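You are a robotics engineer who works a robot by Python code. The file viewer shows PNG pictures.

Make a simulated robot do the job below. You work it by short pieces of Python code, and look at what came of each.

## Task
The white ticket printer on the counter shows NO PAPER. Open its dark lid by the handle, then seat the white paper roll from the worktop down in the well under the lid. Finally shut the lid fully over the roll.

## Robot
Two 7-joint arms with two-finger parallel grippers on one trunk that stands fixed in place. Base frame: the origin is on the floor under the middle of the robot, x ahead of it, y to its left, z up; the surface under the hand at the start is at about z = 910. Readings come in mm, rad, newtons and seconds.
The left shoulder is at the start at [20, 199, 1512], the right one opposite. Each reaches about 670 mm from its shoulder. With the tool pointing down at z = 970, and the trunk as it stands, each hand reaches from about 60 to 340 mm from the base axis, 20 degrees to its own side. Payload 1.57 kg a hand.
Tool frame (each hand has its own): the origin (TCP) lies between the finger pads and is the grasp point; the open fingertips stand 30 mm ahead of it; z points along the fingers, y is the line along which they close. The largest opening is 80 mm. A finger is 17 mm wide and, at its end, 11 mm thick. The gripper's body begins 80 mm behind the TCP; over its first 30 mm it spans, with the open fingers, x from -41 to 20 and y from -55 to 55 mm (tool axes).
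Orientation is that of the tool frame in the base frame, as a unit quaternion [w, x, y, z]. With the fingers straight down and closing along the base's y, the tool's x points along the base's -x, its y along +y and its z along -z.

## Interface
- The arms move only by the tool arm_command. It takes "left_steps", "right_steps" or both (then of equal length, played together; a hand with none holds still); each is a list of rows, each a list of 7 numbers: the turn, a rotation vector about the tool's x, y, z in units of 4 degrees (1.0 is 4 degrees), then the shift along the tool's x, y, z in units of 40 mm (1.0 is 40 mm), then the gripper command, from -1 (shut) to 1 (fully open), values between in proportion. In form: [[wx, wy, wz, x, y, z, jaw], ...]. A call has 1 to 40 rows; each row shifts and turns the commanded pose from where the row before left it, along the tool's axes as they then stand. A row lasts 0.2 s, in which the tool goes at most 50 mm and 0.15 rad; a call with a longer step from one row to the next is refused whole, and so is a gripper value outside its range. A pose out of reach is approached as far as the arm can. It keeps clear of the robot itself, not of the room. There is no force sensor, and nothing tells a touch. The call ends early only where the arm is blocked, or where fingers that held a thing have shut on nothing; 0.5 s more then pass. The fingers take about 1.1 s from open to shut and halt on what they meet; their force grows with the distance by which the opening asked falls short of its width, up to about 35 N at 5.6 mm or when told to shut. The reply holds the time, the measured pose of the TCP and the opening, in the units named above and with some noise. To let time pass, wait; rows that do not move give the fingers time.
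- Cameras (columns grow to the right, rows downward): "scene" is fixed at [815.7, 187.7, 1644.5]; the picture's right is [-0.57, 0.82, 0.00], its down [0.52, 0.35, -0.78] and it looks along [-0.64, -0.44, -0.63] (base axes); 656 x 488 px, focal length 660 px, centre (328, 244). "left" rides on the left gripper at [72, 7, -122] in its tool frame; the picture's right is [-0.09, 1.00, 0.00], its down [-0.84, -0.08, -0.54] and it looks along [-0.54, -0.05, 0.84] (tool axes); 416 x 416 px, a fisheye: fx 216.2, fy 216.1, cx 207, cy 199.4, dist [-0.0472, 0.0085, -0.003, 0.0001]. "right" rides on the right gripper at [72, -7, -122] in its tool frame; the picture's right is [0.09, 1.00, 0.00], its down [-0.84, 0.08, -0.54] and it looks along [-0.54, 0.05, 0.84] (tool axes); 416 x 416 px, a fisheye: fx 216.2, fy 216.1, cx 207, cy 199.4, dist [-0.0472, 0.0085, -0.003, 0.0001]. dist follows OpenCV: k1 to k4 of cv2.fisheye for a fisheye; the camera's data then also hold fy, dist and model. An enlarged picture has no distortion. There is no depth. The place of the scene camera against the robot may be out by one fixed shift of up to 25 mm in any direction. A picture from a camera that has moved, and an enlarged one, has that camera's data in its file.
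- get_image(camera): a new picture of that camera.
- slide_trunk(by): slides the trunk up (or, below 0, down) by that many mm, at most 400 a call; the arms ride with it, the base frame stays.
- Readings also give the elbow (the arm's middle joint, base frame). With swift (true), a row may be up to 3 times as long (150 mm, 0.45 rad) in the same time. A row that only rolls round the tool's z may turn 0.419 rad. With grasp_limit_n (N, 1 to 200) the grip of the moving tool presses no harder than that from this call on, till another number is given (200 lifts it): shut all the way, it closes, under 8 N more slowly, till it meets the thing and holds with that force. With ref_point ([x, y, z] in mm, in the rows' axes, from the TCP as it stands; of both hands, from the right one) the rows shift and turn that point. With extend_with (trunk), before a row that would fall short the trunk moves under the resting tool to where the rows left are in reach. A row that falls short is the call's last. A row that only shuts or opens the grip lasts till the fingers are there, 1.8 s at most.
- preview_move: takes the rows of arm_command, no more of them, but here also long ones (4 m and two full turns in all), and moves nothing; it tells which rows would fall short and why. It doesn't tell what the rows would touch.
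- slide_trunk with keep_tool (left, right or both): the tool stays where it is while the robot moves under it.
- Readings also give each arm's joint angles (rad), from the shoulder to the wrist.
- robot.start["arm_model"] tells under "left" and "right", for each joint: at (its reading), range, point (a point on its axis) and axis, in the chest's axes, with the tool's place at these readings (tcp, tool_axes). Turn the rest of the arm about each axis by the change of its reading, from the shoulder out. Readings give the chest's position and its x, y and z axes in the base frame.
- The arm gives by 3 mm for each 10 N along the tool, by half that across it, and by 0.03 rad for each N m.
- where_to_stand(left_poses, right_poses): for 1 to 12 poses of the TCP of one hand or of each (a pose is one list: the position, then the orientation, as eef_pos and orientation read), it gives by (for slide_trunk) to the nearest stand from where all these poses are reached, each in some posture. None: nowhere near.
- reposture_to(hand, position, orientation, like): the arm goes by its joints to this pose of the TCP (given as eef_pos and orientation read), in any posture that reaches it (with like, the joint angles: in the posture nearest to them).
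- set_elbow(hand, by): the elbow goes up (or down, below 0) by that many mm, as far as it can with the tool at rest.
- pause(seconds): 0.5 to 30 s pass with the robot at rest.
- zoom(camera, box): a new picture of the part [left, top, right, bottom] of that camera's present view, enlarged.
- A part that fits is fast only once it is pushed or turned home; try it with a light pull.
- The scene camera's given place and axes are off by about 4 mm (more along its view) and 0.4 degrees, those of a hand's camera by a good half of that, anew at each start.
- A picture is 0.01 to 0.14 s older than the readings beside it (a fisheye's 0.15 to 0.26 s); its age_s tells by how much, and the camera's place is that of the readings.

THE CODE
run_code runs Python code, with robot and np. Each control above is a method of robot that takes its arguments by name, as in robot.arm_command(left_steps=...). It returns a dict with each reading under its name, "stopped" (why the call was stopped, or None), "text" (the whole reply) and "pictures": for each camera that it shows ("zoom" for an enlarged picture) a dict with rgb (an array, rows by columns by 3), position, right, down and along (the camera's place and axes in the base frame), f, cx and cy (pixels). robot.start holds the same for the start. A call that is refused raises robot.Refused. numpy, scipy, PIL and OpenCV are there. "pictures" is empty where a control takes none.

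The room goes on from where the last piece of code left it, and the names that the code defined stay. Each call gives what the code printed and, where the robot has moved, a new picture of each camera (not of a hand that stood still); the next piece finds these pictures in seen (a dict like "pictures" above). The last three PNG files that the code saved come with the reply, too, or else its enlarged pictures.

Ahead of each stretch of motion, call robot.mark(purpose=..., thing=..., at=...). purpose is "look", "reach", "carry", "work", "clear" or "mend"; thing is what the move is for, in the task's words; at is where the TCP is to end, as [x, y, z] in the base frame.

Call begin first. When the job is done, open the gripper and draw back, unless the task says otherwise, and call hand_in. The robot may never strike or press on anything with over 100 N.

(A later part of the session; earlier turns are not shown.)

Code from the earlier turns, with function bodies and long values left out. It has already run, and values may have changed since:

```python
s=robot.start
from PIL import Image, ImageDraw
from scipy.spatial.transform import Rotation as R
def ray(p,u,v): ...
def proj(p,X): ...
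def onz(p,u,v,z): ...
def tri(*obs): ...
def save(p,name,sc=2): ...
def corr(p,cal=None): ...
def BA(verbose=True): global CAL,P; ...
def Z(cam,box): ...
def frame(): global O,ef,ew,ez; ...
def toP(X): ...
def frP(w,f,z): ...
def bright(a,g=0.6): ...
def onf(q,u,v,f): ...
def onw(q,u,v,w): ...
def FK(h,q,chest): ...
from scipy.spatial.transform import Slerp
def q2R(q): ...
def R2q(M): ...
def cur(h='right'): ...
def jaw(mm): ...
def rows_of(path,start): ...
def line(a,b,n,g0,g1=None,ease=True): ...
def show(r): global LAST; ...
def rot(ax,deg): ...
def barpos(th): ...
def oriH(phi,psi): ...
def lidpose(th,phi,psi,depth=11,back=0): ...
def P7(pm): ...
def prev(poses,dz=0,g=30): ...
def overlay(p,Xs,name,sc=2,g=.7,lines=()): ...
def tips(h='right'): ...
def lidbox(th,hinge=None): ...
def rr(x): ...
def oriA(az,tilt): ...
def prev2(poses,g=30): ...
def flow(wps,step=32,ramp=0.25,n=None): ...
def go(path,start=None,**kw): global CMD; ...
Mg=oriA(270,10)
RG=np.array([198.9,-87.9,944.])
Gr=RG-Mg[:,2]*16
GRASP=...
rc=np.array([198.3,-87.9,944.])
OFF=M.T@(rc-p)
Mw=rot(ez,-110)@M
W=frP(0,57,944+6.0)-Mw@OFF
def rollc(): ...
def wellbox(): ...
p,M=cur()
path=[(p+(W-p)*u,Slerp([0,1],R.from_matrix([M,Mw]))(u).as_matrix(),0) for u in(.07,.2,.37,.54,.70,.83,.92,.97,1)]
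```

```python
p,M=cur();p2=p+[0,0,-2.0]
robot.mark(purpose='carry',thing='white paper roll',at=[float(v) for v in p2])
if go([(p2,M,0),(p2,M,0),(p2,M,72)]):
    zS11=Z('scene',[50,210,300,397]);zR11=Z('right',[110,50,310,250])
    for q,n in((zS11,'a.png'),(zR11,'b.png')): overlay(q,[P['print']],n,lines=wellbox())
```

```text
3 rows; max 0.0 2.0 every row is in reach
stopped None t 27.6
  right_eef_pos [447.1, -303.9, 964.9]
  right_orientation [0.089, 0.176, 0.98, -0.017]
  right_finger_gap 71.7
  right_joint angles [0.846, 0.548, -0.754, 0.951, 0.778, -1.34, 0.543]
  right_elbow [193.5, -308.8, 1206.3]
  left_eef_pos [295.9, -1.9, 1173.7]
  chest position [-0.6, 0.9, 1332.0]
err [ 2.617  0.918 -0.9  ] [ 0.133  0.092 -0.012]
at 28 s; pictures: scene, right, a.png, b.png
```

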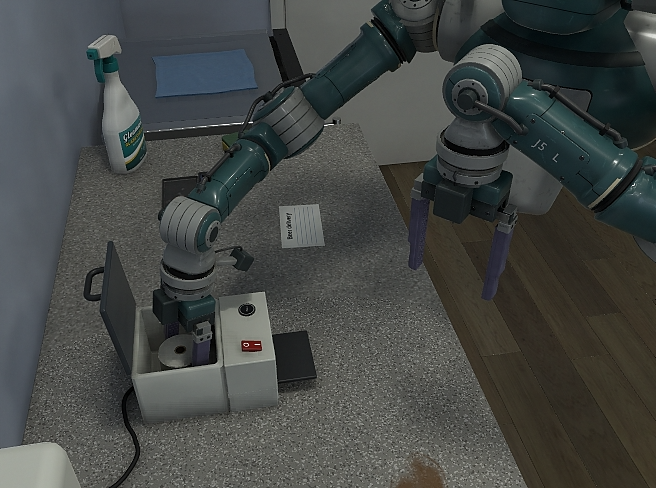

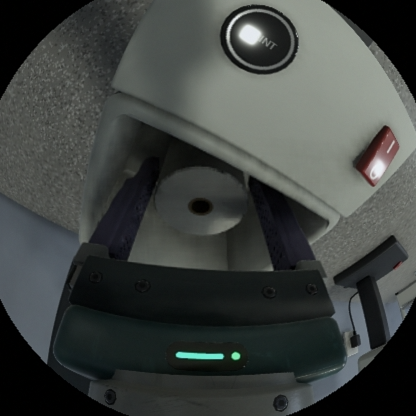

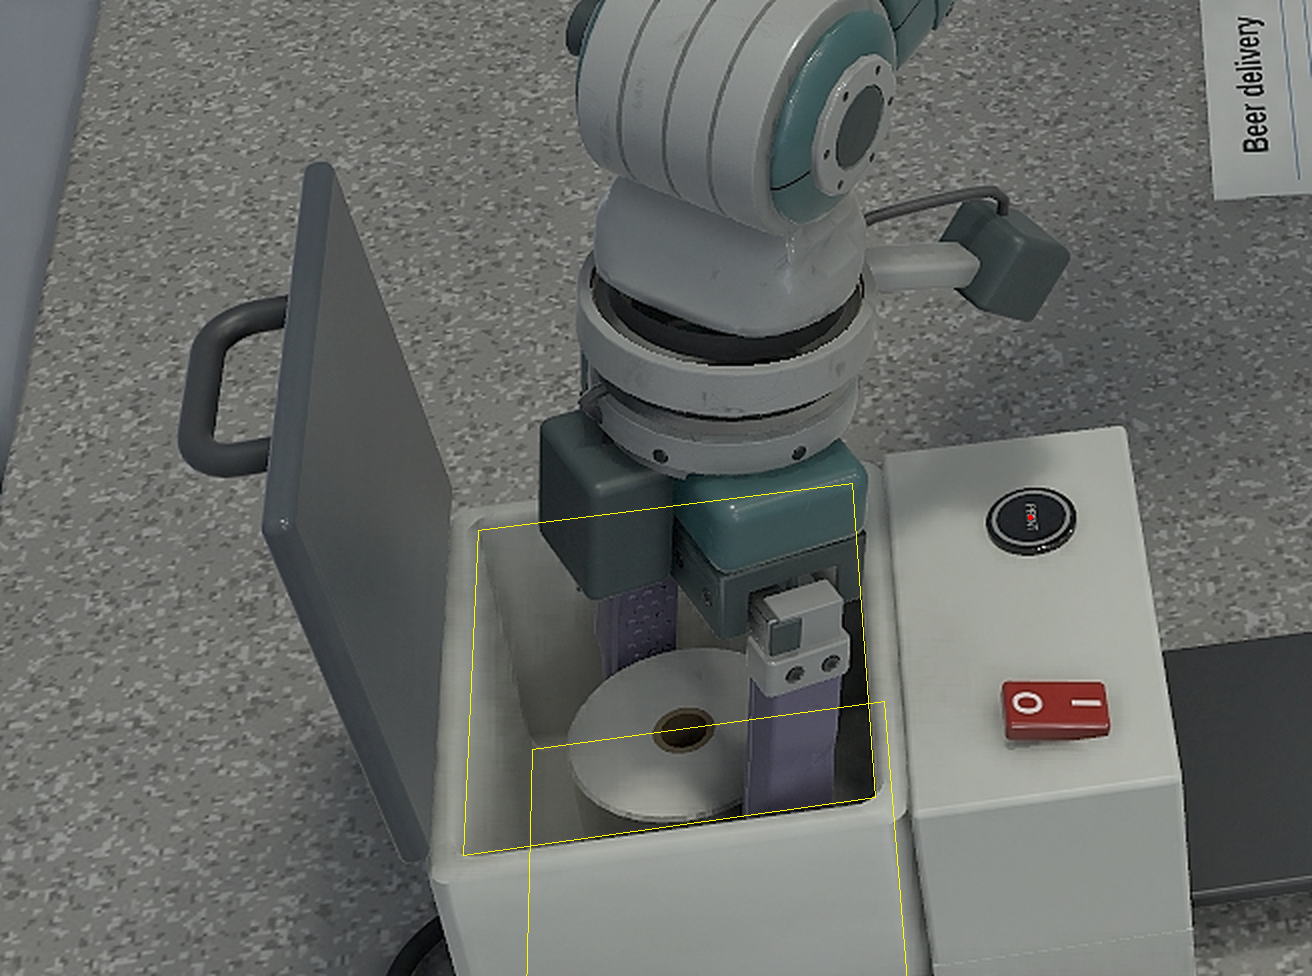

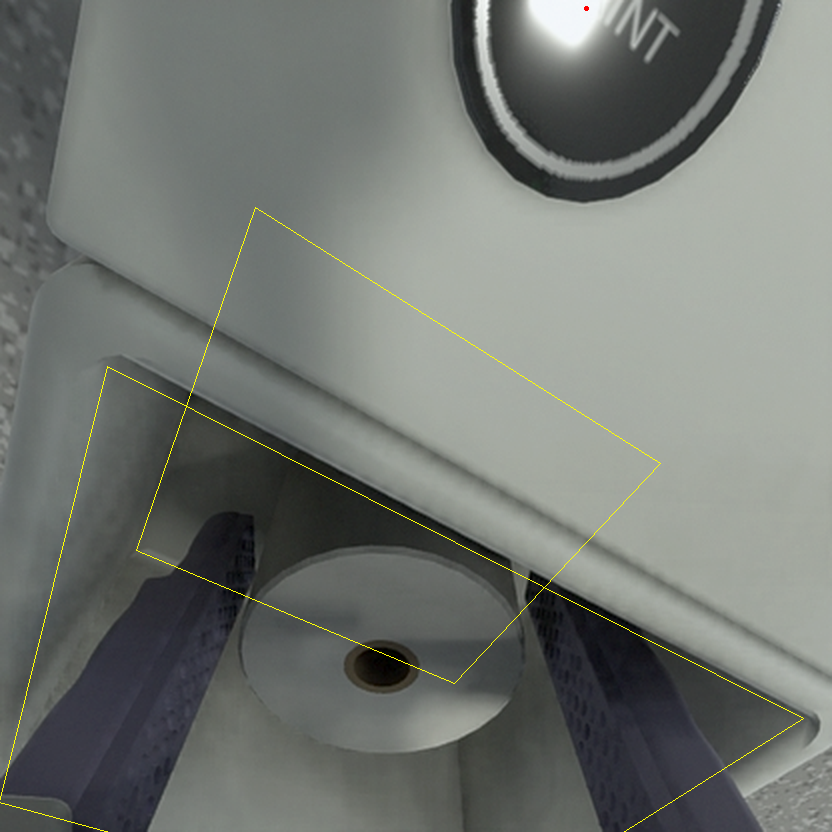

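```python
p,M=cur()
TH=94.2
Gp,Gm=lidpose(TH,9.5,28,9.5);Gp=Gp-Gm[:,1]*1.5
pre=Gp-Gm[:,2]*38
path=flow([(p,M,72),(p+[0,0,45],M,72),(p+[0,0,85],M,66),(frP(-12,60,1135),oriA(185,19),30),(frP(-27,18,1174),oriA(215,26)@rot([1,0,0],4),14),(pre-Gm[:,2]*10+ef*5,Gm,14),(pre,Gm,14)],step=32)
def clearance(path):
    out=[]
    for i,(p,M,g) in enumerate(path):
        g=max(g,path[max(i-2,0)][2])
        pts=[p+M@[a,b*(g/2+t),c] for a in(-8.5,8.5) for b in(-1,1) for t in(0,13) for c in np.linspace(-80,30,12)]+[p+M@[a,b,c] for a in(-41,20) for b in(-55,55) for c in(-80,-110)]
        Q=np.array([toP(x) for x in pts]);d=np.maximum(np.maximum([-64,-14,1011]-Q,Q-[64,3,1126]),0)
        out.append(round(float(np.linalg.norm(d,axis=1).min())))
    return out
print(clearance(path),np.degrees(R.from_matrix(oriA(215,26).T@Gm).as_rotvec()))
```

```text
[11, 11, 11, 11, 23, 22, 20, 18, 18, 16, 14, 14, 17, 18, 16, 12, 9, 2] [  3.898  -2.822 -13.224]
at 28 s; pictures: none, as the robot has not moved
```

```python
pre=Gp-Gm[:,2]*45
path=flow([(p,M,72),(p+[0,0,45],M,72),(p+[0,0,85],M,66),(frP(-12,60,1135),oriA(185,19),30),(frP(-28,18,1175),oriA(215,26)@rot([1,0,0],4),14),(pre-Gm[:,2]*7+ef*7,Gm,14),(pre,Gm,14)],step=32)
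print(clearance(path))
robot.mark(purpose='reach',thing='lid handle',at=[float(v) for v in Gp])
if go(path):
    zS12=Z('scene',[50,210,300,397]);zR12=Z('right',[150,80,290,220])
    overlay(zS12,[P['print'],barpos(TH)]+tips(),'a.png');overlay(zR12,[barpos(TH)]+tips(),'b.png')
    p,M=cur();print('bar in tool',M.T@(barpos(TH)-p))
```

```text
[11, 11, 11, 11, 23, 22, 20, 18, 18, 16, 14, 15, 18, 19, 17, 15, 14, 8]
18 rows; max 8.167921080908686 26.893412828433313 every row is in reach
stopped None t 31.6
  right_eef_pos [488.1, -388.1, 1167.8]
  right_orientation [0.256, -0.391, 0.884, 0.022]
  right_finger_gap 13.6
  right_joint angles [1.265, 0.81, -0.602, 0.757, 1.213, -1.497, -1.063]
  right_elbow [193.7, -359.5, 1298.5]
  left_eef_pos [295.9, -1.9, 1173.8]
  chest position [0.4, -0.4, 1331.0]
err [ 1.048 -0.583  0.56 ] [-0.349 -0.47  -0.183]
bar in tool [ 1.67   1.773 65.411]
at 32 s; pictures: scene, right, a.png, b.png
```

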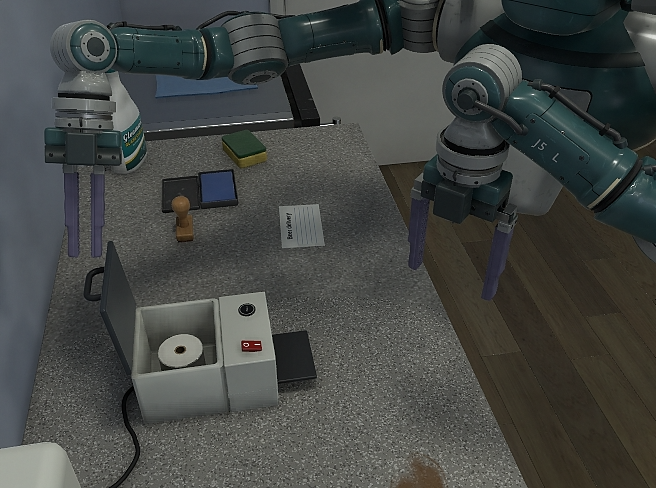

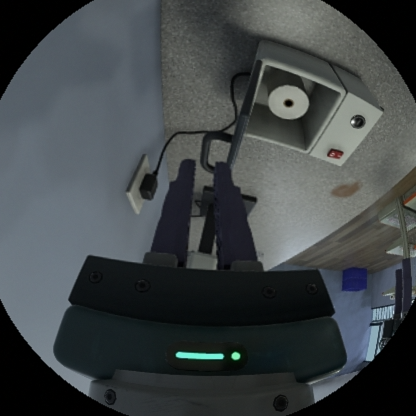

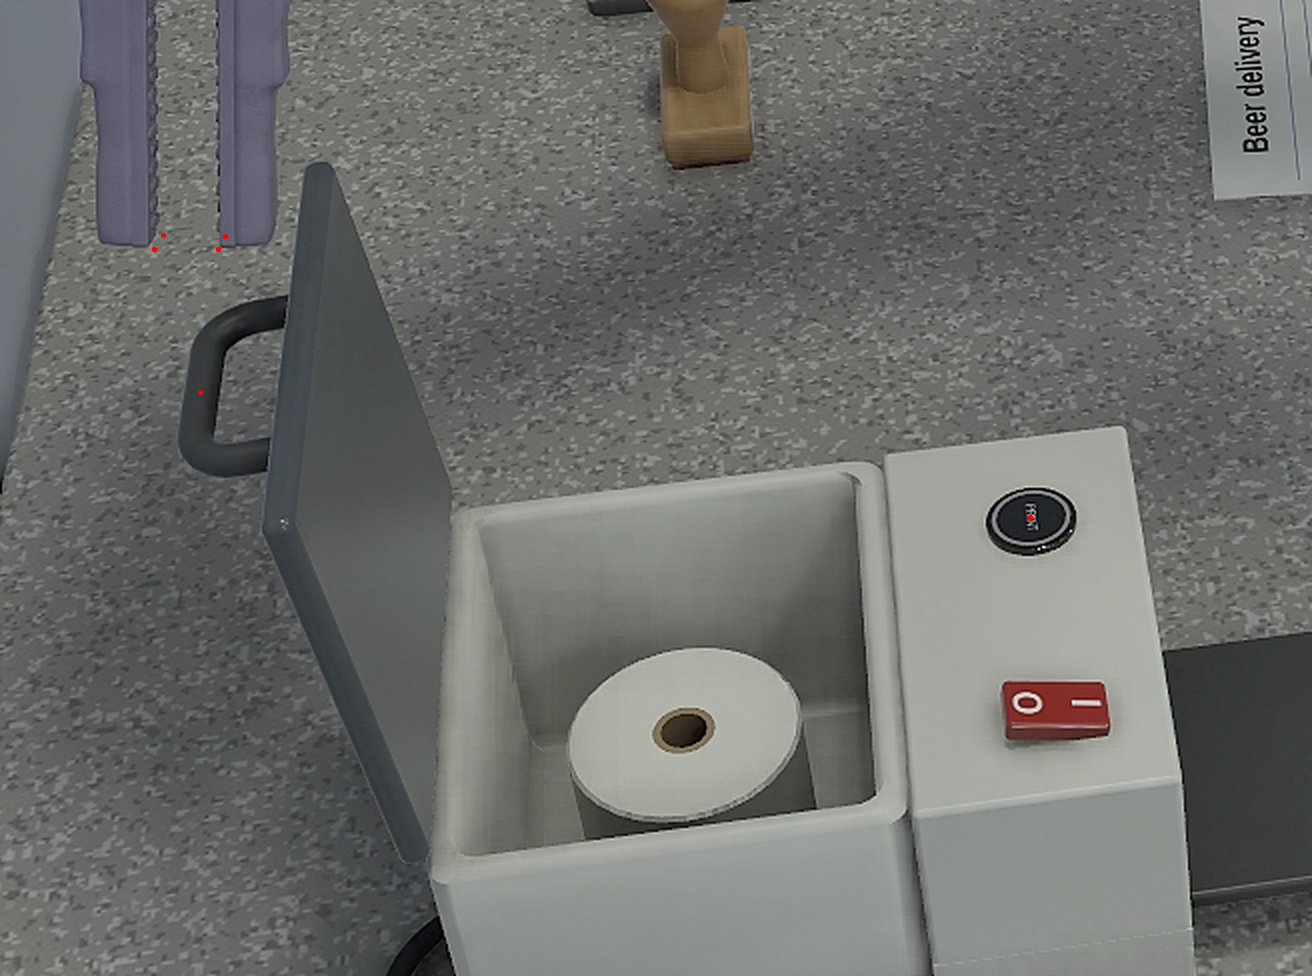

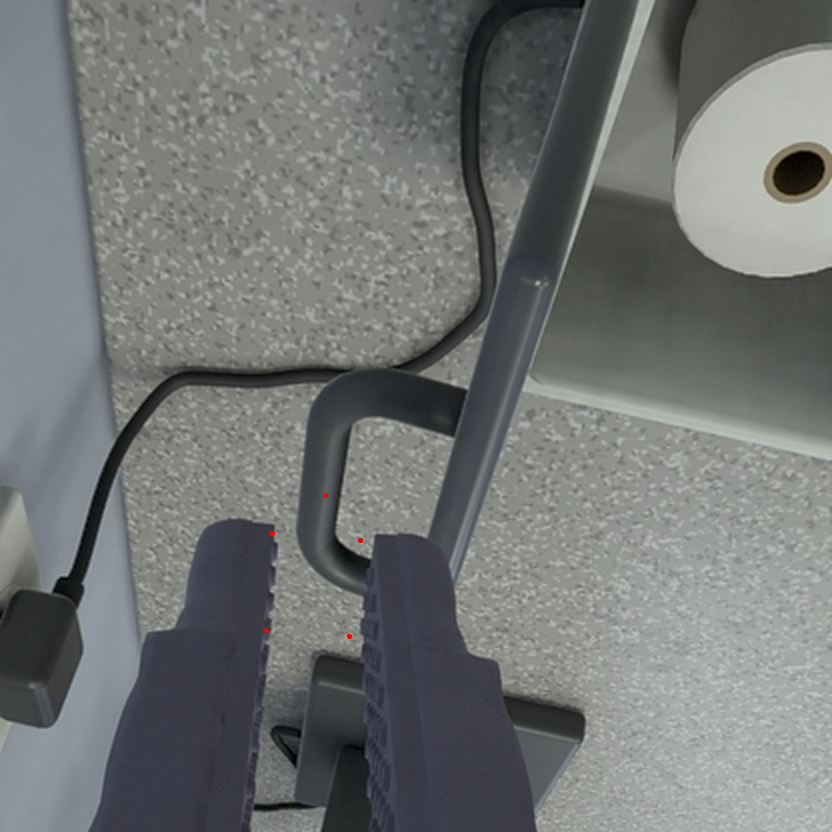

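```python
Gp,Gm=lidpose(TH,9.5,28,10.5);Gp=Gp-Gm[:,1]*1.5
robot.mark(purpose='reach',thing='lid handle',at=[float(v) for v in Gp])
path=line(cur(),(Gp,Gm),5,14,14)+[(Gp,Gm,0)]
if go(path,grasp_limit_n=12):
    zS13=Z('scene',[50,210,200,322]);zR13=Z('right',[160,110,280,230])
    overlay(zS13,[barpos(TH)]+tips(),'a.png');overlay(zR13,[barpos(TH)]+tips(),'b.png')
    p,M=cur();print('bar in tool',M.T@(barpos(TH)-p))
```

```text
6 rows; max 0.15211787807940683 11.390451102531607 every row is in reach
stopped None t 34.2
  right_eef_pos [504.4, -378.3, 1125.9]
  right_orientation [0.251, -0.392, 0.885, 0.016]
  right_finger_gap 7.8
  right_joint angles [1.246, 0.709, -0.621, 0.6, 1.173, -1.372, -1.134]
  right_elbow [208.9, -341.4, 1290.6]
  left_eef_pos [296.0, -2.0, 1173.8]
  chest position [0.4, -0.5, 1331.0]
err [-2.095  1.513 -1.282] [ 0.01   0.336 -0.404]
bar in tool [-2.439 -0.217 19.574]
at 34 s; pictures: scene, right, a.png, b.png
```

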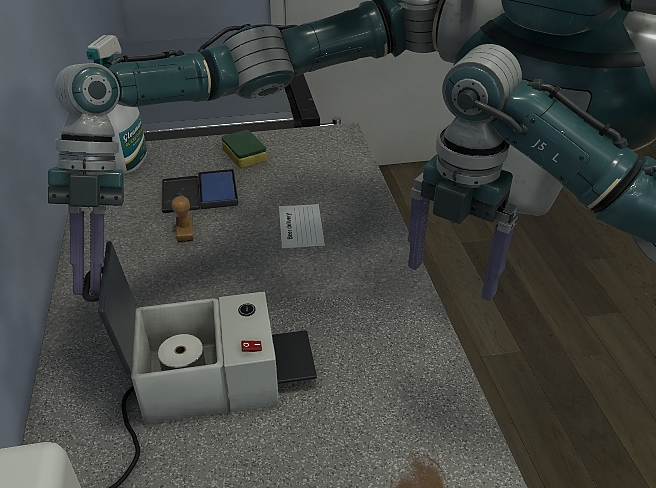

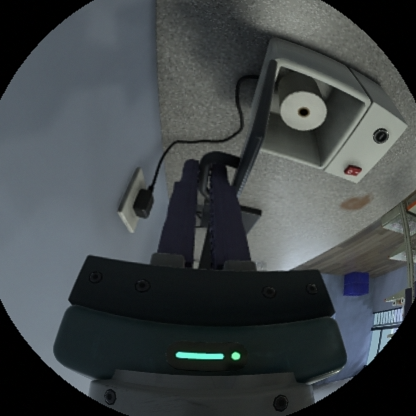

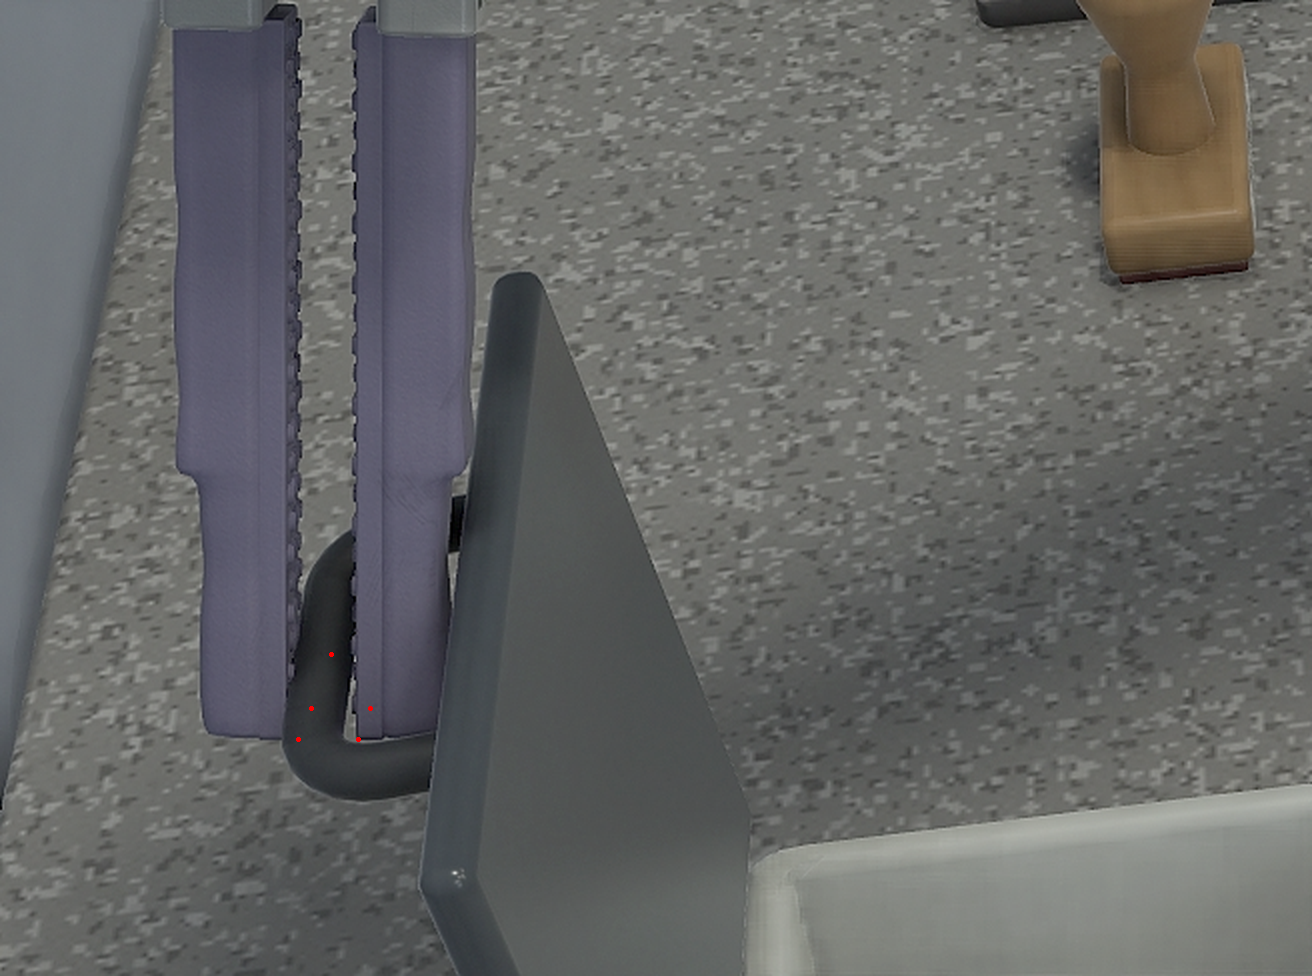

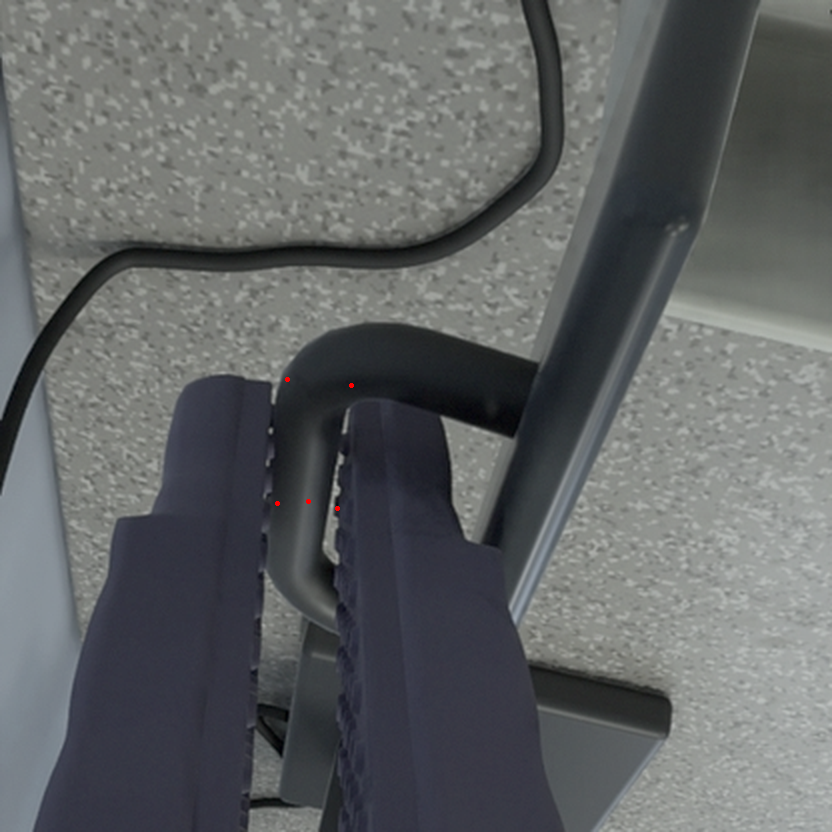

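```python
p,M=cur()
ths=[92,87,80,72,63,54,45,36,28,20,13,8,4,1,-1]
d0=p-lidpose(TH,9.5,28,10.5)[0];print(toP(O+d0))
path=[]
for t in ths:
    q,Mq=lidpose(t,min(14,9.5+4.5*(TH-t)/70),28,10.5);path.append((q+d0*[1,1,1]*(0.5+0.5*t/TH),Mq,0))
robot.mark(purpose='work',thing='dark lid',at=[float(v) for v in path[-1][0]])
if go(path):
    zS14=Z('scene',[100,230,320,394]);zL14=Z('left',[25,150,125,250]);zR14=Z('right',[140,90,280,230])
    overlay(zS14,list(P.values()),'a.png');save({'rgb':bright(zL14['rgb'],.7)},'b.png');save({'rgb':bright(zR14['rgb'],.7)},'c.png')
    p,M=cur();print('bar in tool',M.T@(barpos(0)-p))
```

```text
[-2.095  0.033 -1.034]
15 rows; max 0.5785714285714296 16.57601960462555 every row is in reach
stopped None t 37.6
  right_eef_pos [409.2, -282.1, 1050.0]
  right_orientation [0.264, -0.394, 0.88, -0.018]
  right_finger_gap 7.2
  right_joint angles [0.51, 1.059, -0.606, 1.787, 1.061, -1.101, -0.349]
  right_elbow [100.9, -398.9, 1228.7]
  left_eef_pos [295.5, -2.0, 1173.6]
  chest position [0.0, -0.5, 1331.5]
err [-0.267 -0.756 -0.721] [-0.008  0.399  0.254]
bar in tool [-2.679 -0.419 17.452]
at 38 s; pictures: scene, right, a.png, b.png, c.png
```

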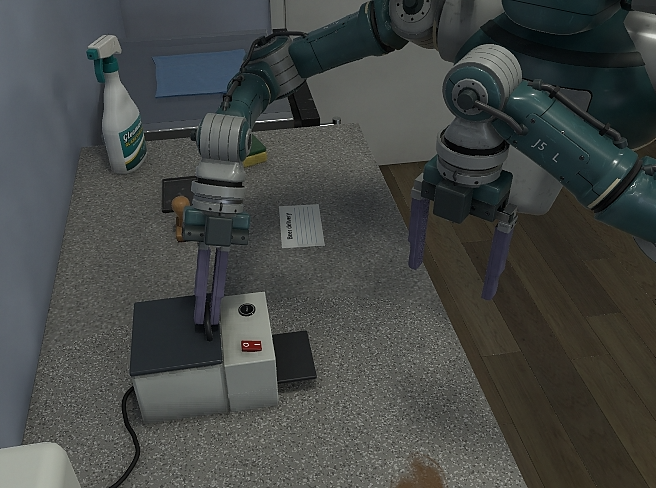

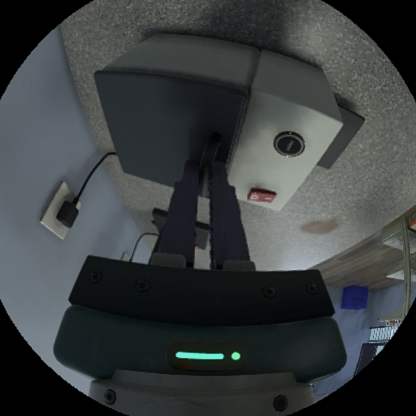

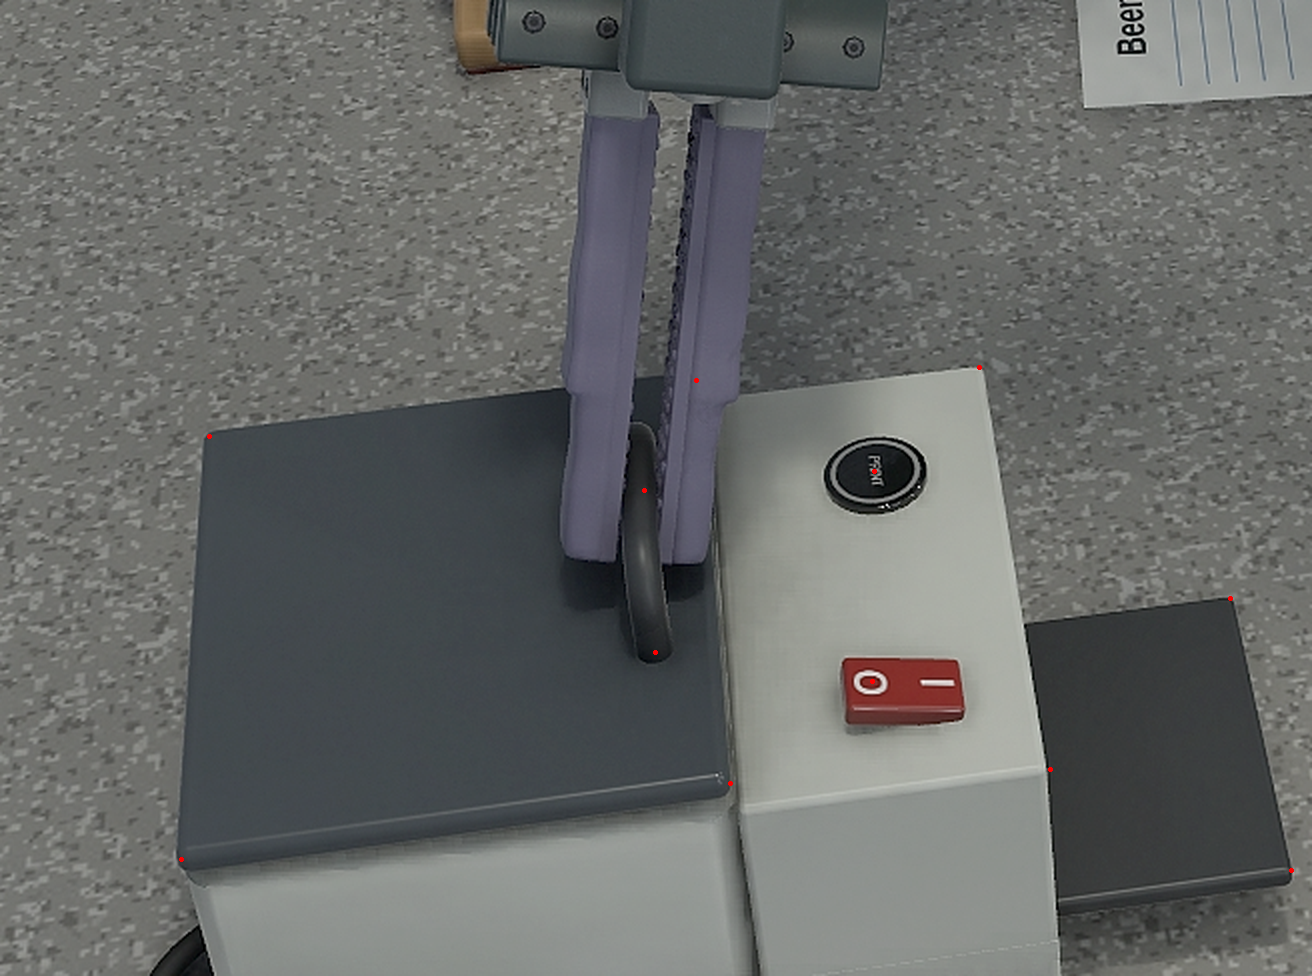

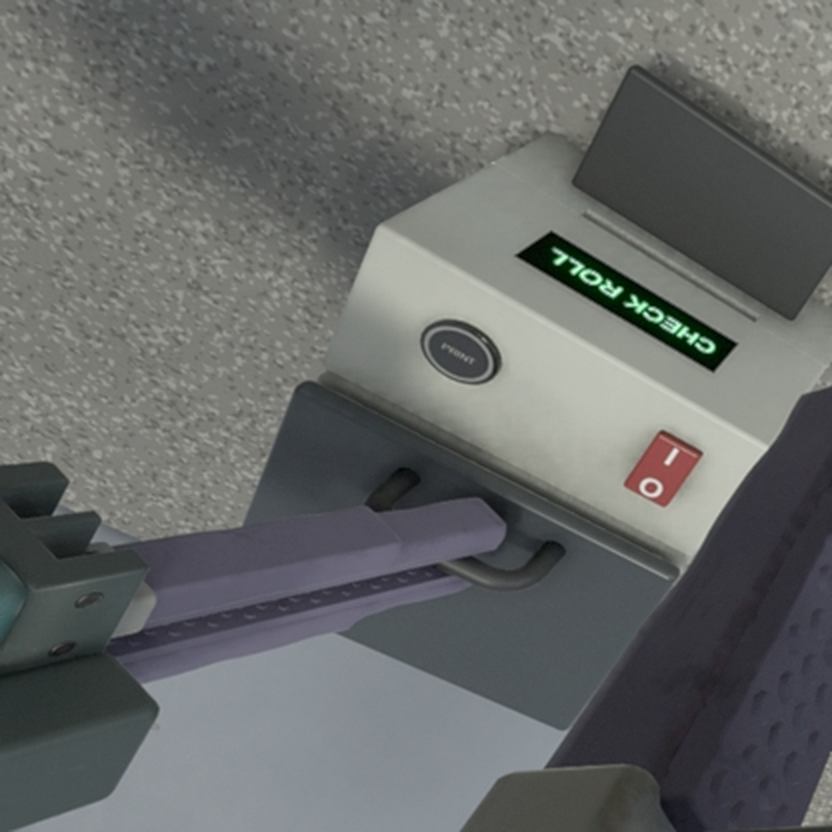

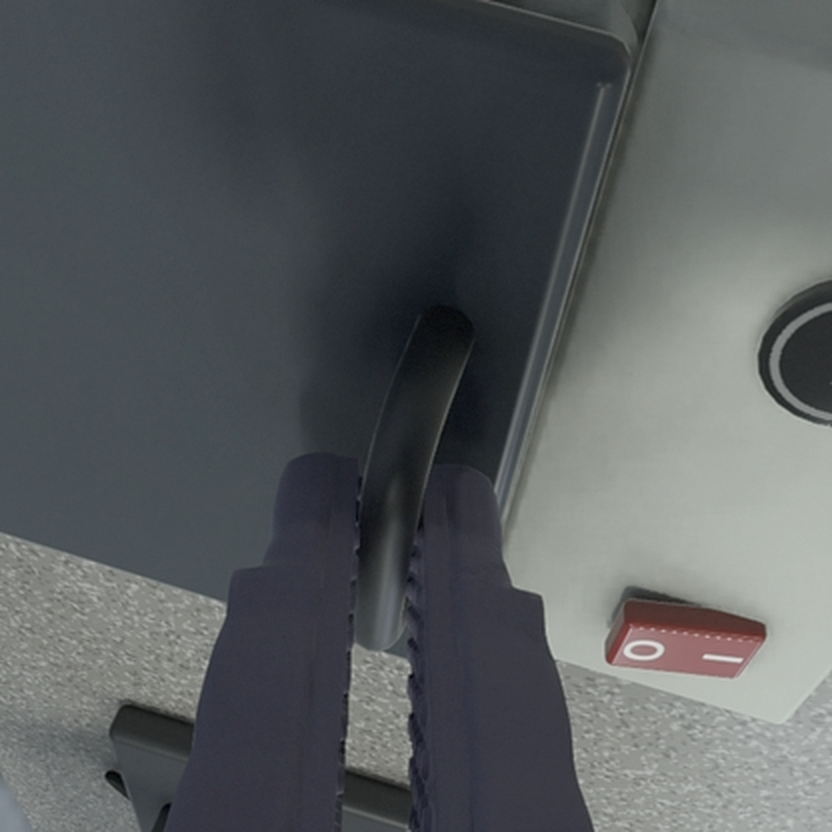

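```python
show(robot.pause(seconds=2))
zL15=Z('left',[55,150,125,220]);Image.fromarray(bright(zL15['rgb'],.8)[::-1,::-1]).resize((832,832),Image.LANCZOS).save('a.png')
```

```text
stopped None t 39.6
  right_eef_pos [409.2, -282.0, 1049.8]
  right_orientation [0.264, -0.395, 0.88, -0.017]
  right_finger_gap 7.2
  right_joint angles [0.51, 1.059, -0.606, 1.787, 1.063, -1.101, -0.349]
  right_elbow [104.7, -399.2, 1229.9]
  left_eef_pos [295.5, -2.0, 1173.6]
  chest position [0.1, -0.5, 1331.5]
at 40 s; pictures: scene, a.png
```

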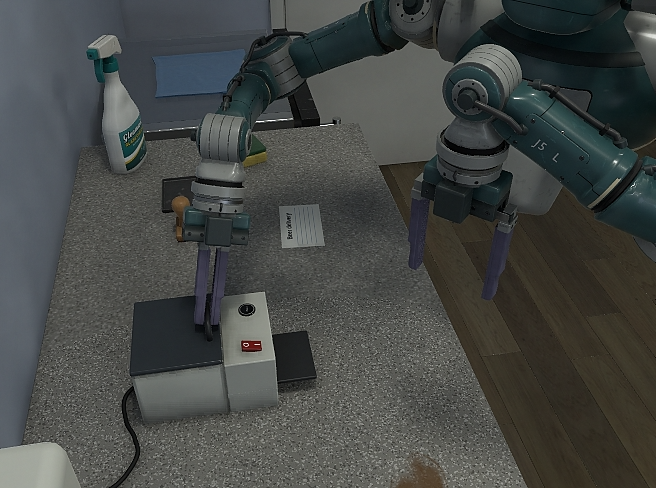

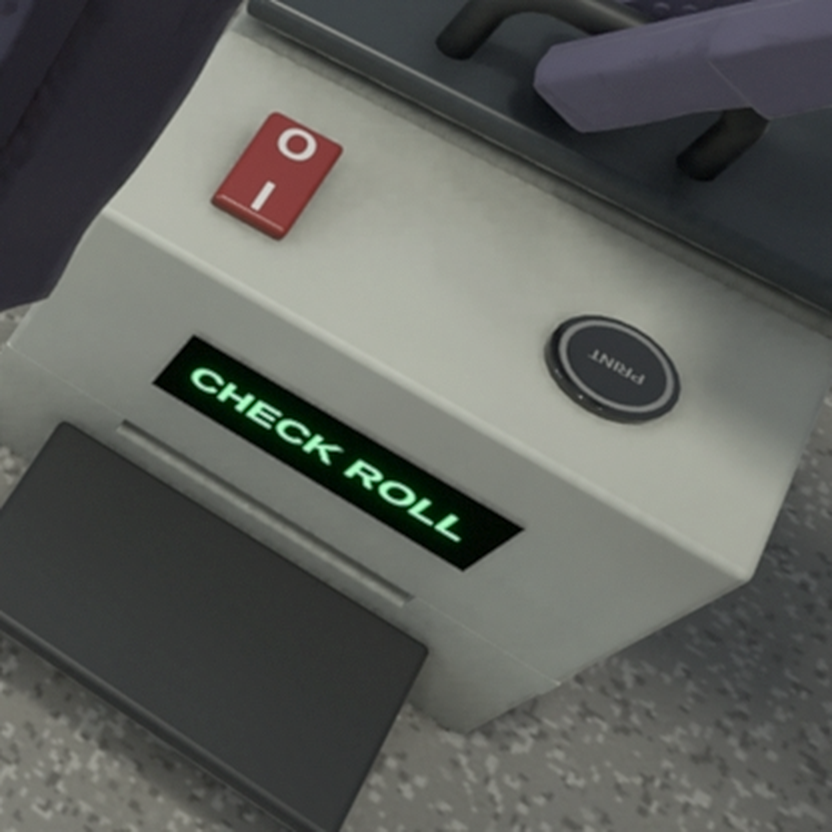

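```python
S=corr(s['pictures']['scene'])
for n,uv in dict(stamp=(185,240),note1=(282,247),note2=(325,245),pad=(237,206)).items(): print(n,toP(onz(S,*uv,911)))
X,e=tri((corr(zS12),684/2,730.5/2),(corr(zR12),799/2,172/2));print('roll top',toP(X),e,toP(onz(corr(zS12),684/2,730.5/2,976.5)))
def prev3(poses,g=30):
    return robot.preview_move(right_steps=rows_of([(p,M,g) for p,M in poses],cur()))
def dens(a,b,n): return [x[:2] for x in line(a,b,n,0,ease=False)]
base=[lidpose(45,13,28),lidpose(94,9.5,28),lidpose(94,9.5,28,back=50)]
for nm,azp,tp,azl,tl in(('A1',315,-30,225,60),('A1',315,-30,255,60),('A1',315,-30,280,60),('A2',135,35,45,-55),('A2',135,35,90,-55)):
  for wl,fl in((-150,170),(-140,260)):
    Mp=oriA(azp,tp);pk=frP(0,57,962)-Mp[:,2]*10
    Ml=oriA(azl,tl);a=Ml@Mp.T@ez;c=frP(wl,fl,941);ly=c+a*15-Ml[:,2]*10
    azr=azl-90 if nm=='A1' else azl+90
    Mr=oriA(azr,10);rg=c-Mr[:,2]*16;Mf=oriA(135,10);fw=frP(0,57,947)-Mf[:,2]*16
    key=[base[-1],(pk-Mp[:,2]*90,Mp),(pk,Mp),(pk+[0,0,115],Mp),(ly+[0,0,100],Ml),(ly,Ml),(ly+[0,0,70],Ml),(rg+[0,0,70],Mr),(rg,Mr),(rg+[0,0,110],Mr),(fw+[0,0,105],Mf),(fw,Mf)]
    poses=base+[x for i in range(len(key)-1) for x in dens(key[i],key[i+1],3)]
    r=prev3(poses);print(nm,azl,wl,fl,r['text'])
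print(r.keys())
```

```text
stamp [-325.331   59.804  911.   ]
note1 [-273.73   227.981  911.   ]
note2 [-265.311  303.754  911.   ]
pad [-413.036  159.659  911.   ]
roll top [  1.604  55.727 977.6  ] [0.6, 0.6] [  0.353  56.139 976.5  ]
A1 225 -150 170 every row is in reach
A1 225 -140 260 right hand would fall short: row 23, 24, 25, 26, 27, 28, 29, 30, 31 (row 23: joint 4 at its end (1 is at the shoulder); short by 6.0 mm and 0.384 rad; another posture of the arm reaches the last pose; with extend_with the robot looks for a place from which the rows are in reach)
A1 255 -150 170 right hand would fall short: row 18 (row 18: the arm is stretched; short by 19.0 mm and 0.0 rad; another posture of the arm reaches the last pose; with extend_with the robot looks for a place from which the rows are in reach)
A1 255 -140 260 right hand would fall short: row 24, 29, 30 (row 24: joint 4 at its end (1 is at the shoulder); short by 8.0 mm and 0.436 rad; another posture of the arm reaches the last pose; with extend_with the robot looks for a place from which the rows are in reach)
A1 280 -150 170 right hand would fall short: row 15, 16, 17, 18, 19, 20, 21, 22 (row 15: joint 6 at its end (1 is at the shoulder); short by 10.0 mm and 0.087 rad; another posture of the arm reaches the last pose; with extend_with the robot looks for a place from which the rows are in reach)
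A1 280 -140 260 right hand would fall short: row 29, 30 (row 29: joint 4 at its end (1 is at the shoulder); short by 7.0 mm and 0.0 rad; another posture of the arm reaches the last pose; with extend_with the robot looks for a place from which the rows are in reach)
A2 45 -150 170 every row is in reach
A2 45 -140 260 right hand would fall short: row 30 (row 30: joint 4 at its end (1 is at the shoulder); short by 38.0 mm and 0.0 rad; another posture of the arm reaches the last pose; with extend_with the robot looks for a place from which the rows are in reach)
A2 90 -150 170 right hand would fall short: row 17, 18, 19 (row 17: the arm is stretched; short by 16.0 mm and 0.0 rad; another posture of the arm reaches the last pose; with extend_with the robot looks for a place from which the rows are in reach)
A2 90 -140 260 right hand would fall short: row 29, 30 (row 29: joint 4 at its end (1 is at the shoulder); short by 7.0 mm and 0.0 rad; another posture of the arm reaches the last pose; with extend_with the robot looks for a place from which the rows are in reach)
dict_keys(['stopped', 'text', 'right hand would fall short', 'pictures'])
at 40 s; pictures: scene
```

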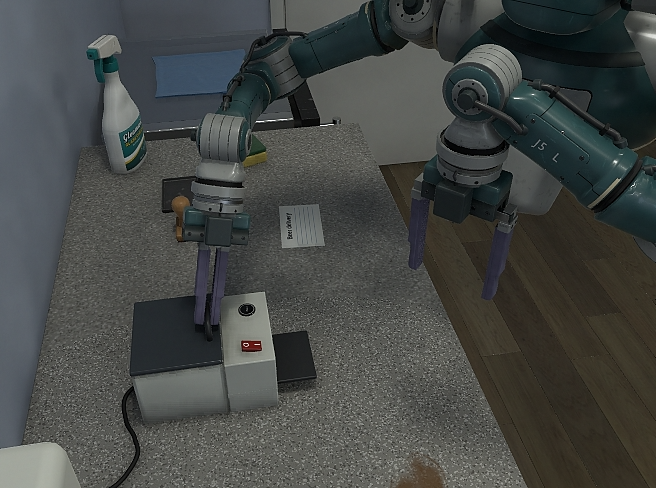

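```python
d0=-1.2*ew-0.4*ef-1.3*ez
ths=[2,6,13,21,30,39,48,57,66,74,81,87,91.5,94.2]
path=[]
for t in ths:
    q,Mq=lidpose(t,min(14,9.5+4.5*(TH-t)/70),28,10.5);path.append((q+d0,Mq,0))
robot.mark(purpose='mend',thing='dark lid',at=[float(v) for v in path[-1][0]])
if go(path):
    zS16=Z('scene',[50,210,300,397]);zR16=Z('right',[160,110,280,230])
    overlay(zS16,[P['print'],P['O'],barpos(TH)]+tips(),'a.png',lines=wellbox());overlay(zR16,[barpos(TH)],'b.png')
```

```text
14 rows; max 0.5785714285714306 16.584428116069205 every row is in reach
stopped None t 42.6
  right_eef_pos [504.0, -377.9, 1128.3]
  right_orientation [0.258, -0.394, 0.882, 0.024]
  right_finger_gap 7.7
  right_joint angles [1.25, 0.712, -0.625, 0.59, 1.201, -1.37, -1.15]
  right_elbow [207.6, -343.5, 1292.4]
  left_eef_pos [295.7, -2.1, 1173.7]
  chest position [0.2, -0.6, 1331.5]
err [-0.894  0.999  2.666] [-0.554 -0.814 -0.522]
at 43 s; pictures: scene, right, a.png, b.png
```

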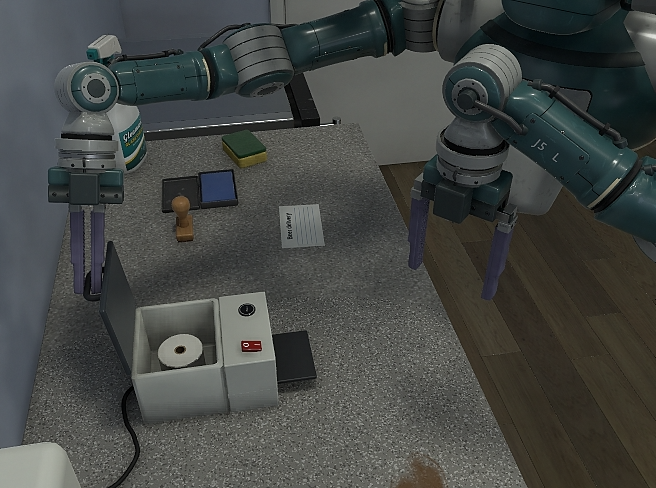

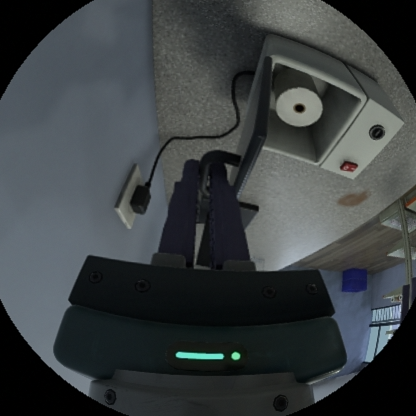

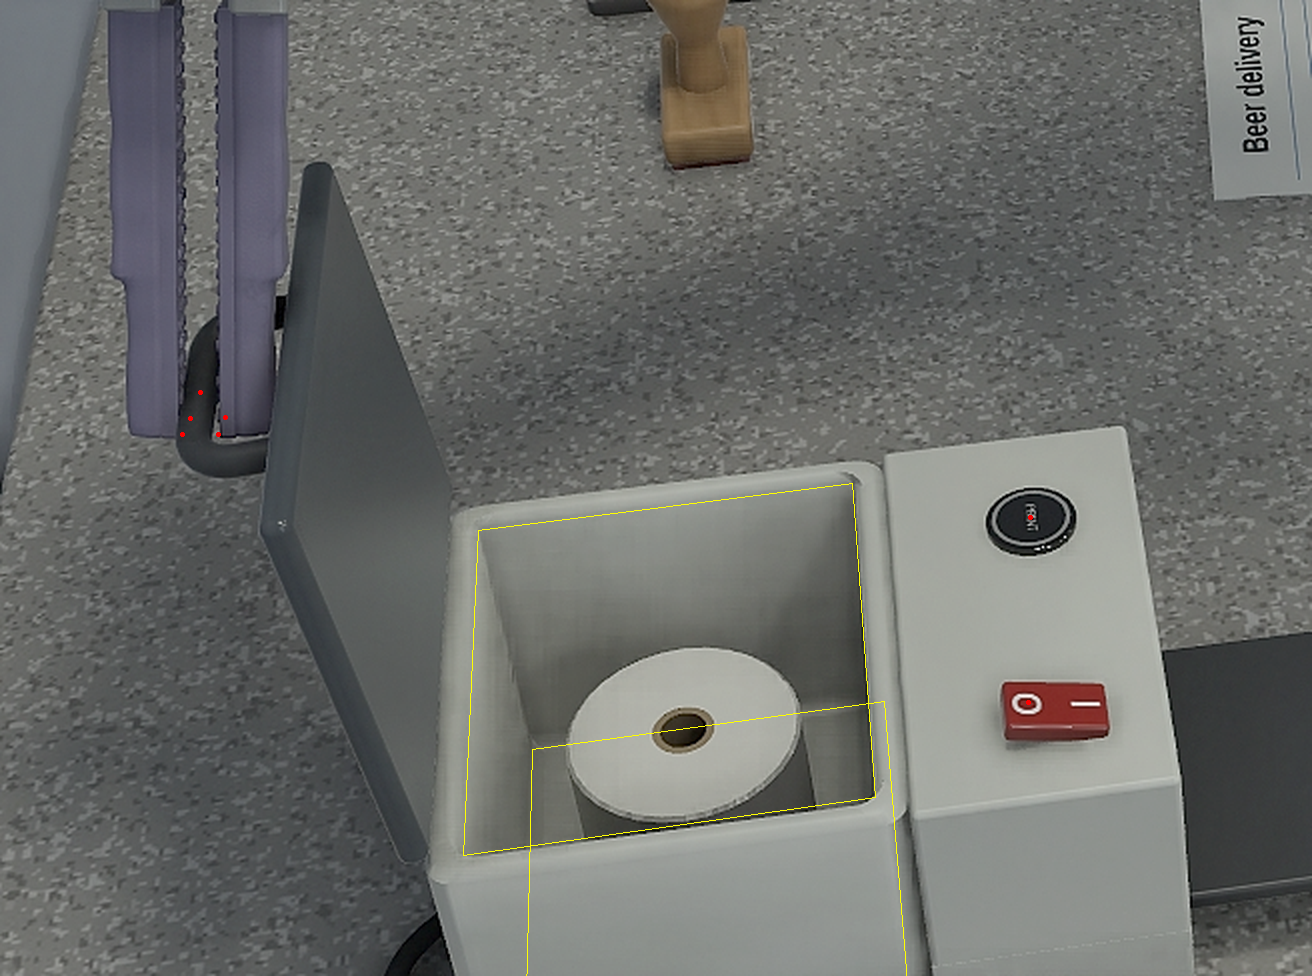

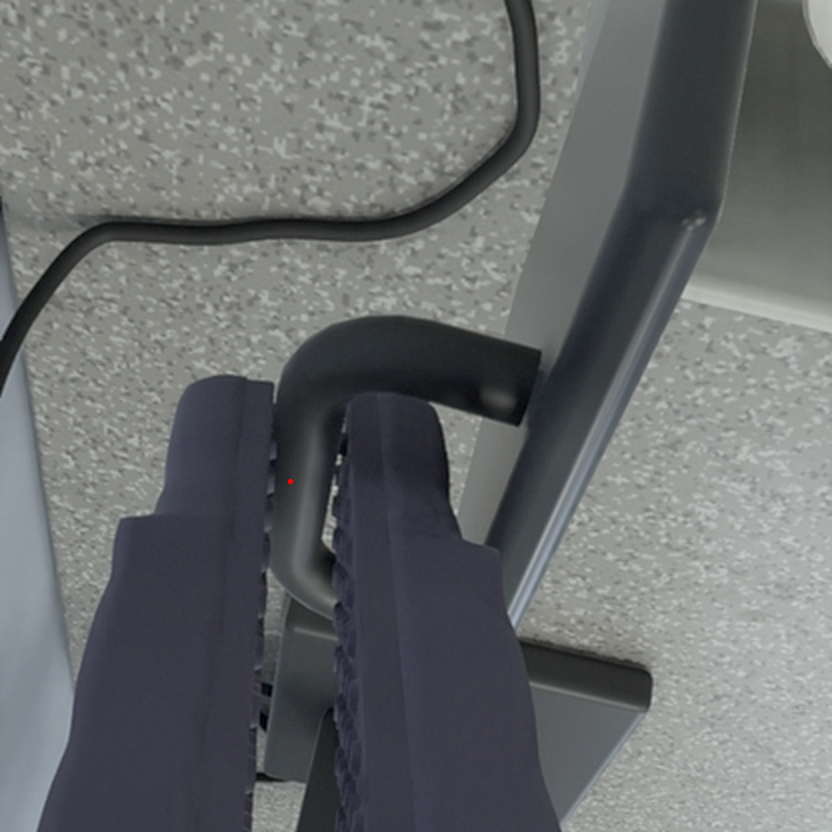

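```python
BOX={'lid':([-64,-14,1011],[64,3,1126]),'front':([-64,105,910],[64,180,1004]),'back':([-64,-1,910],[64,7,1004]),'wp':([-64,0,910],[-56,113,1004]),'ws':([56,0,910],[64,113,1004]),
'print':([-43,139,1000],[-18,163,1008]),'switch':([31,137,1000],[49,166,1015]),'top':([-900,-150,800],[900,455,911]),'wall':([-900,-300,900],[900,-150,2000]),'stamp':([-365,40,910],[-320,80,1000]),'tray':([-45,180,910],[45,237,935])}
def hand_pts(p,M,g):
    l=[[a,b*(g/2+t*(12 if c>-3 else 15.6)),c] for a in(-8.5,0,8.5) for b in(-1,1) for t in(0,1) for c in np.linspace(-80,30,34)]
    l+=[[a,b,c] for a in(-20,20) for b in np.linspace(-57,57,7) for c in(-80,-110)]+[[-43,b,c] for b in(-22,0,22) for c in(-80,-125)]
    l+=[[a,b-7,c] for a,c in((58,-128),(88,-112),(102,-136),(74,-156)) for b in(-17,17)]
    l+=[[45*np.cos(a),45*np.sin(a),c] for a in np.arange(8)*np.pi/4 for c in(-140,-210,-240)]
    return p+np.array(l)@M.T
def clr(path,extra=None):
    out=[]
    for i,(p,M,g) in enumerate(path):
        X=hand_pts(p,M,g if g else 60)
        if extra is not None: X=np.vstack([X,p+extra@M.T])
        Q=(X-O)@np.array([ew,ef,ez]).T
        ds={k:np.linalg.norm(np.maximum(np.maximum(np.array(a)-Q,Q-np.array(b)),0),axis=1).min() for k,(a,b) in BOX.items()}
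        k=min(ds,key=ds.get);out.append(f'{k}:{ds[k]:.0f}')
    return ' '.join(out)
p,M=cur()
Mp=oriA(np.degrees(np.arctan2(-ef[1],-ef[0])),-30);RX=frP(1,56,961);pk=RX-Mp[:,2]*10
p1=p-M[:,1]*2.2-M[:,2]*1.0
path=[(p1,M,14),(p1,M,14)]+flow([(p1,M,14),(p1-M[:,2]*25,M,14),(p1-M[:,2]*50,M,14),(frP(-38,25,1178),rot(ez,15)@rot(ew,-10)@oriH(0,22),24),(frP(-15,88,1120),rot(ew,-24)@rot(ez,60)@oriH(0,6),66),(pk-Mp[:,2]*78,Mp,73)],step=30)
print(clr(path));print(clr(line(path[-1],(pk,Mp),6,73)))
rows=rows_of(path+line(path[-1],(pk,Mp),6,73),cur());print(len(rows),np.linalg.norm(np.array(rows)[:,:3],axis=1).max()*4,robot.preview_move(right_steps=rows)['text'])
```

```text
lid:0 lid:0 lid:1 lid:1 lid:4 lid:15 lid:18 lid:23 lid:26 lid:26 lid:26 lid:27 lid:29 lid:32 lid:36 lid:41 lid:46 lid:51 lid:56 front:45 front:34 wp:24 wp:16 wp:11 ws:7
ws:6 ws:6 ws:3 ws:3 ws:3 ws:3
31 7.512313209898381 every row is in reach
at 43 s; pictures: scene
```

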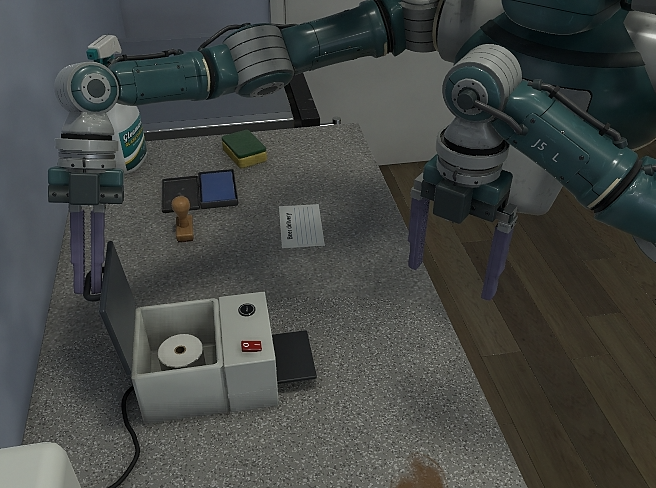

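```python
path=[(a,b,min(g,70)) for a,b,g in path]
robot.mark(purpose='mend',thing='white paper roll',at=[float(v) for v in pk])
if go(path):
    zS17=Z('scene',[80,250,280,399]);zR17=Z('right',[110,50,310,250]);zL17=Z('left',[15,150,135,270])
    for q,n in((zS17,'a.png'),(zR17,'b.png'),(zL17,'c.png')): overlay(q,[frP(1,56,977)]+tips(),n,lines=wellbox())
    p,M=cur();print('roll in tool',M.T@(RX-p))
```

```text
25 rows; max 7.512313209898381 24.36875971164641 every row is in reach
stopped None t 47.9
  right_eef_pos [424.4, -276.7, 1035.4]
  right_orientation [0.103, 0.888, -0.379, 0.239]
  right_finger_gap 69.2
  right_joint angles [0.986, 0.757, -1.213, 1.653, 0.628, -1.58, -1.503]
  right_elbow [183.8, -344.9, 1232.5]
  left_eef_pos [295.9, -1.9, 1173.7]
  chest position [0.4, -0.4, 1331.5]
err [ 3.104 -4.182 -1.81 ] [-0.734  0.17   1.064]
roll in tool [-2.918  2.076 84.366]
at 48 s; pictures: scene, right, a.png, b.png, c.png
```

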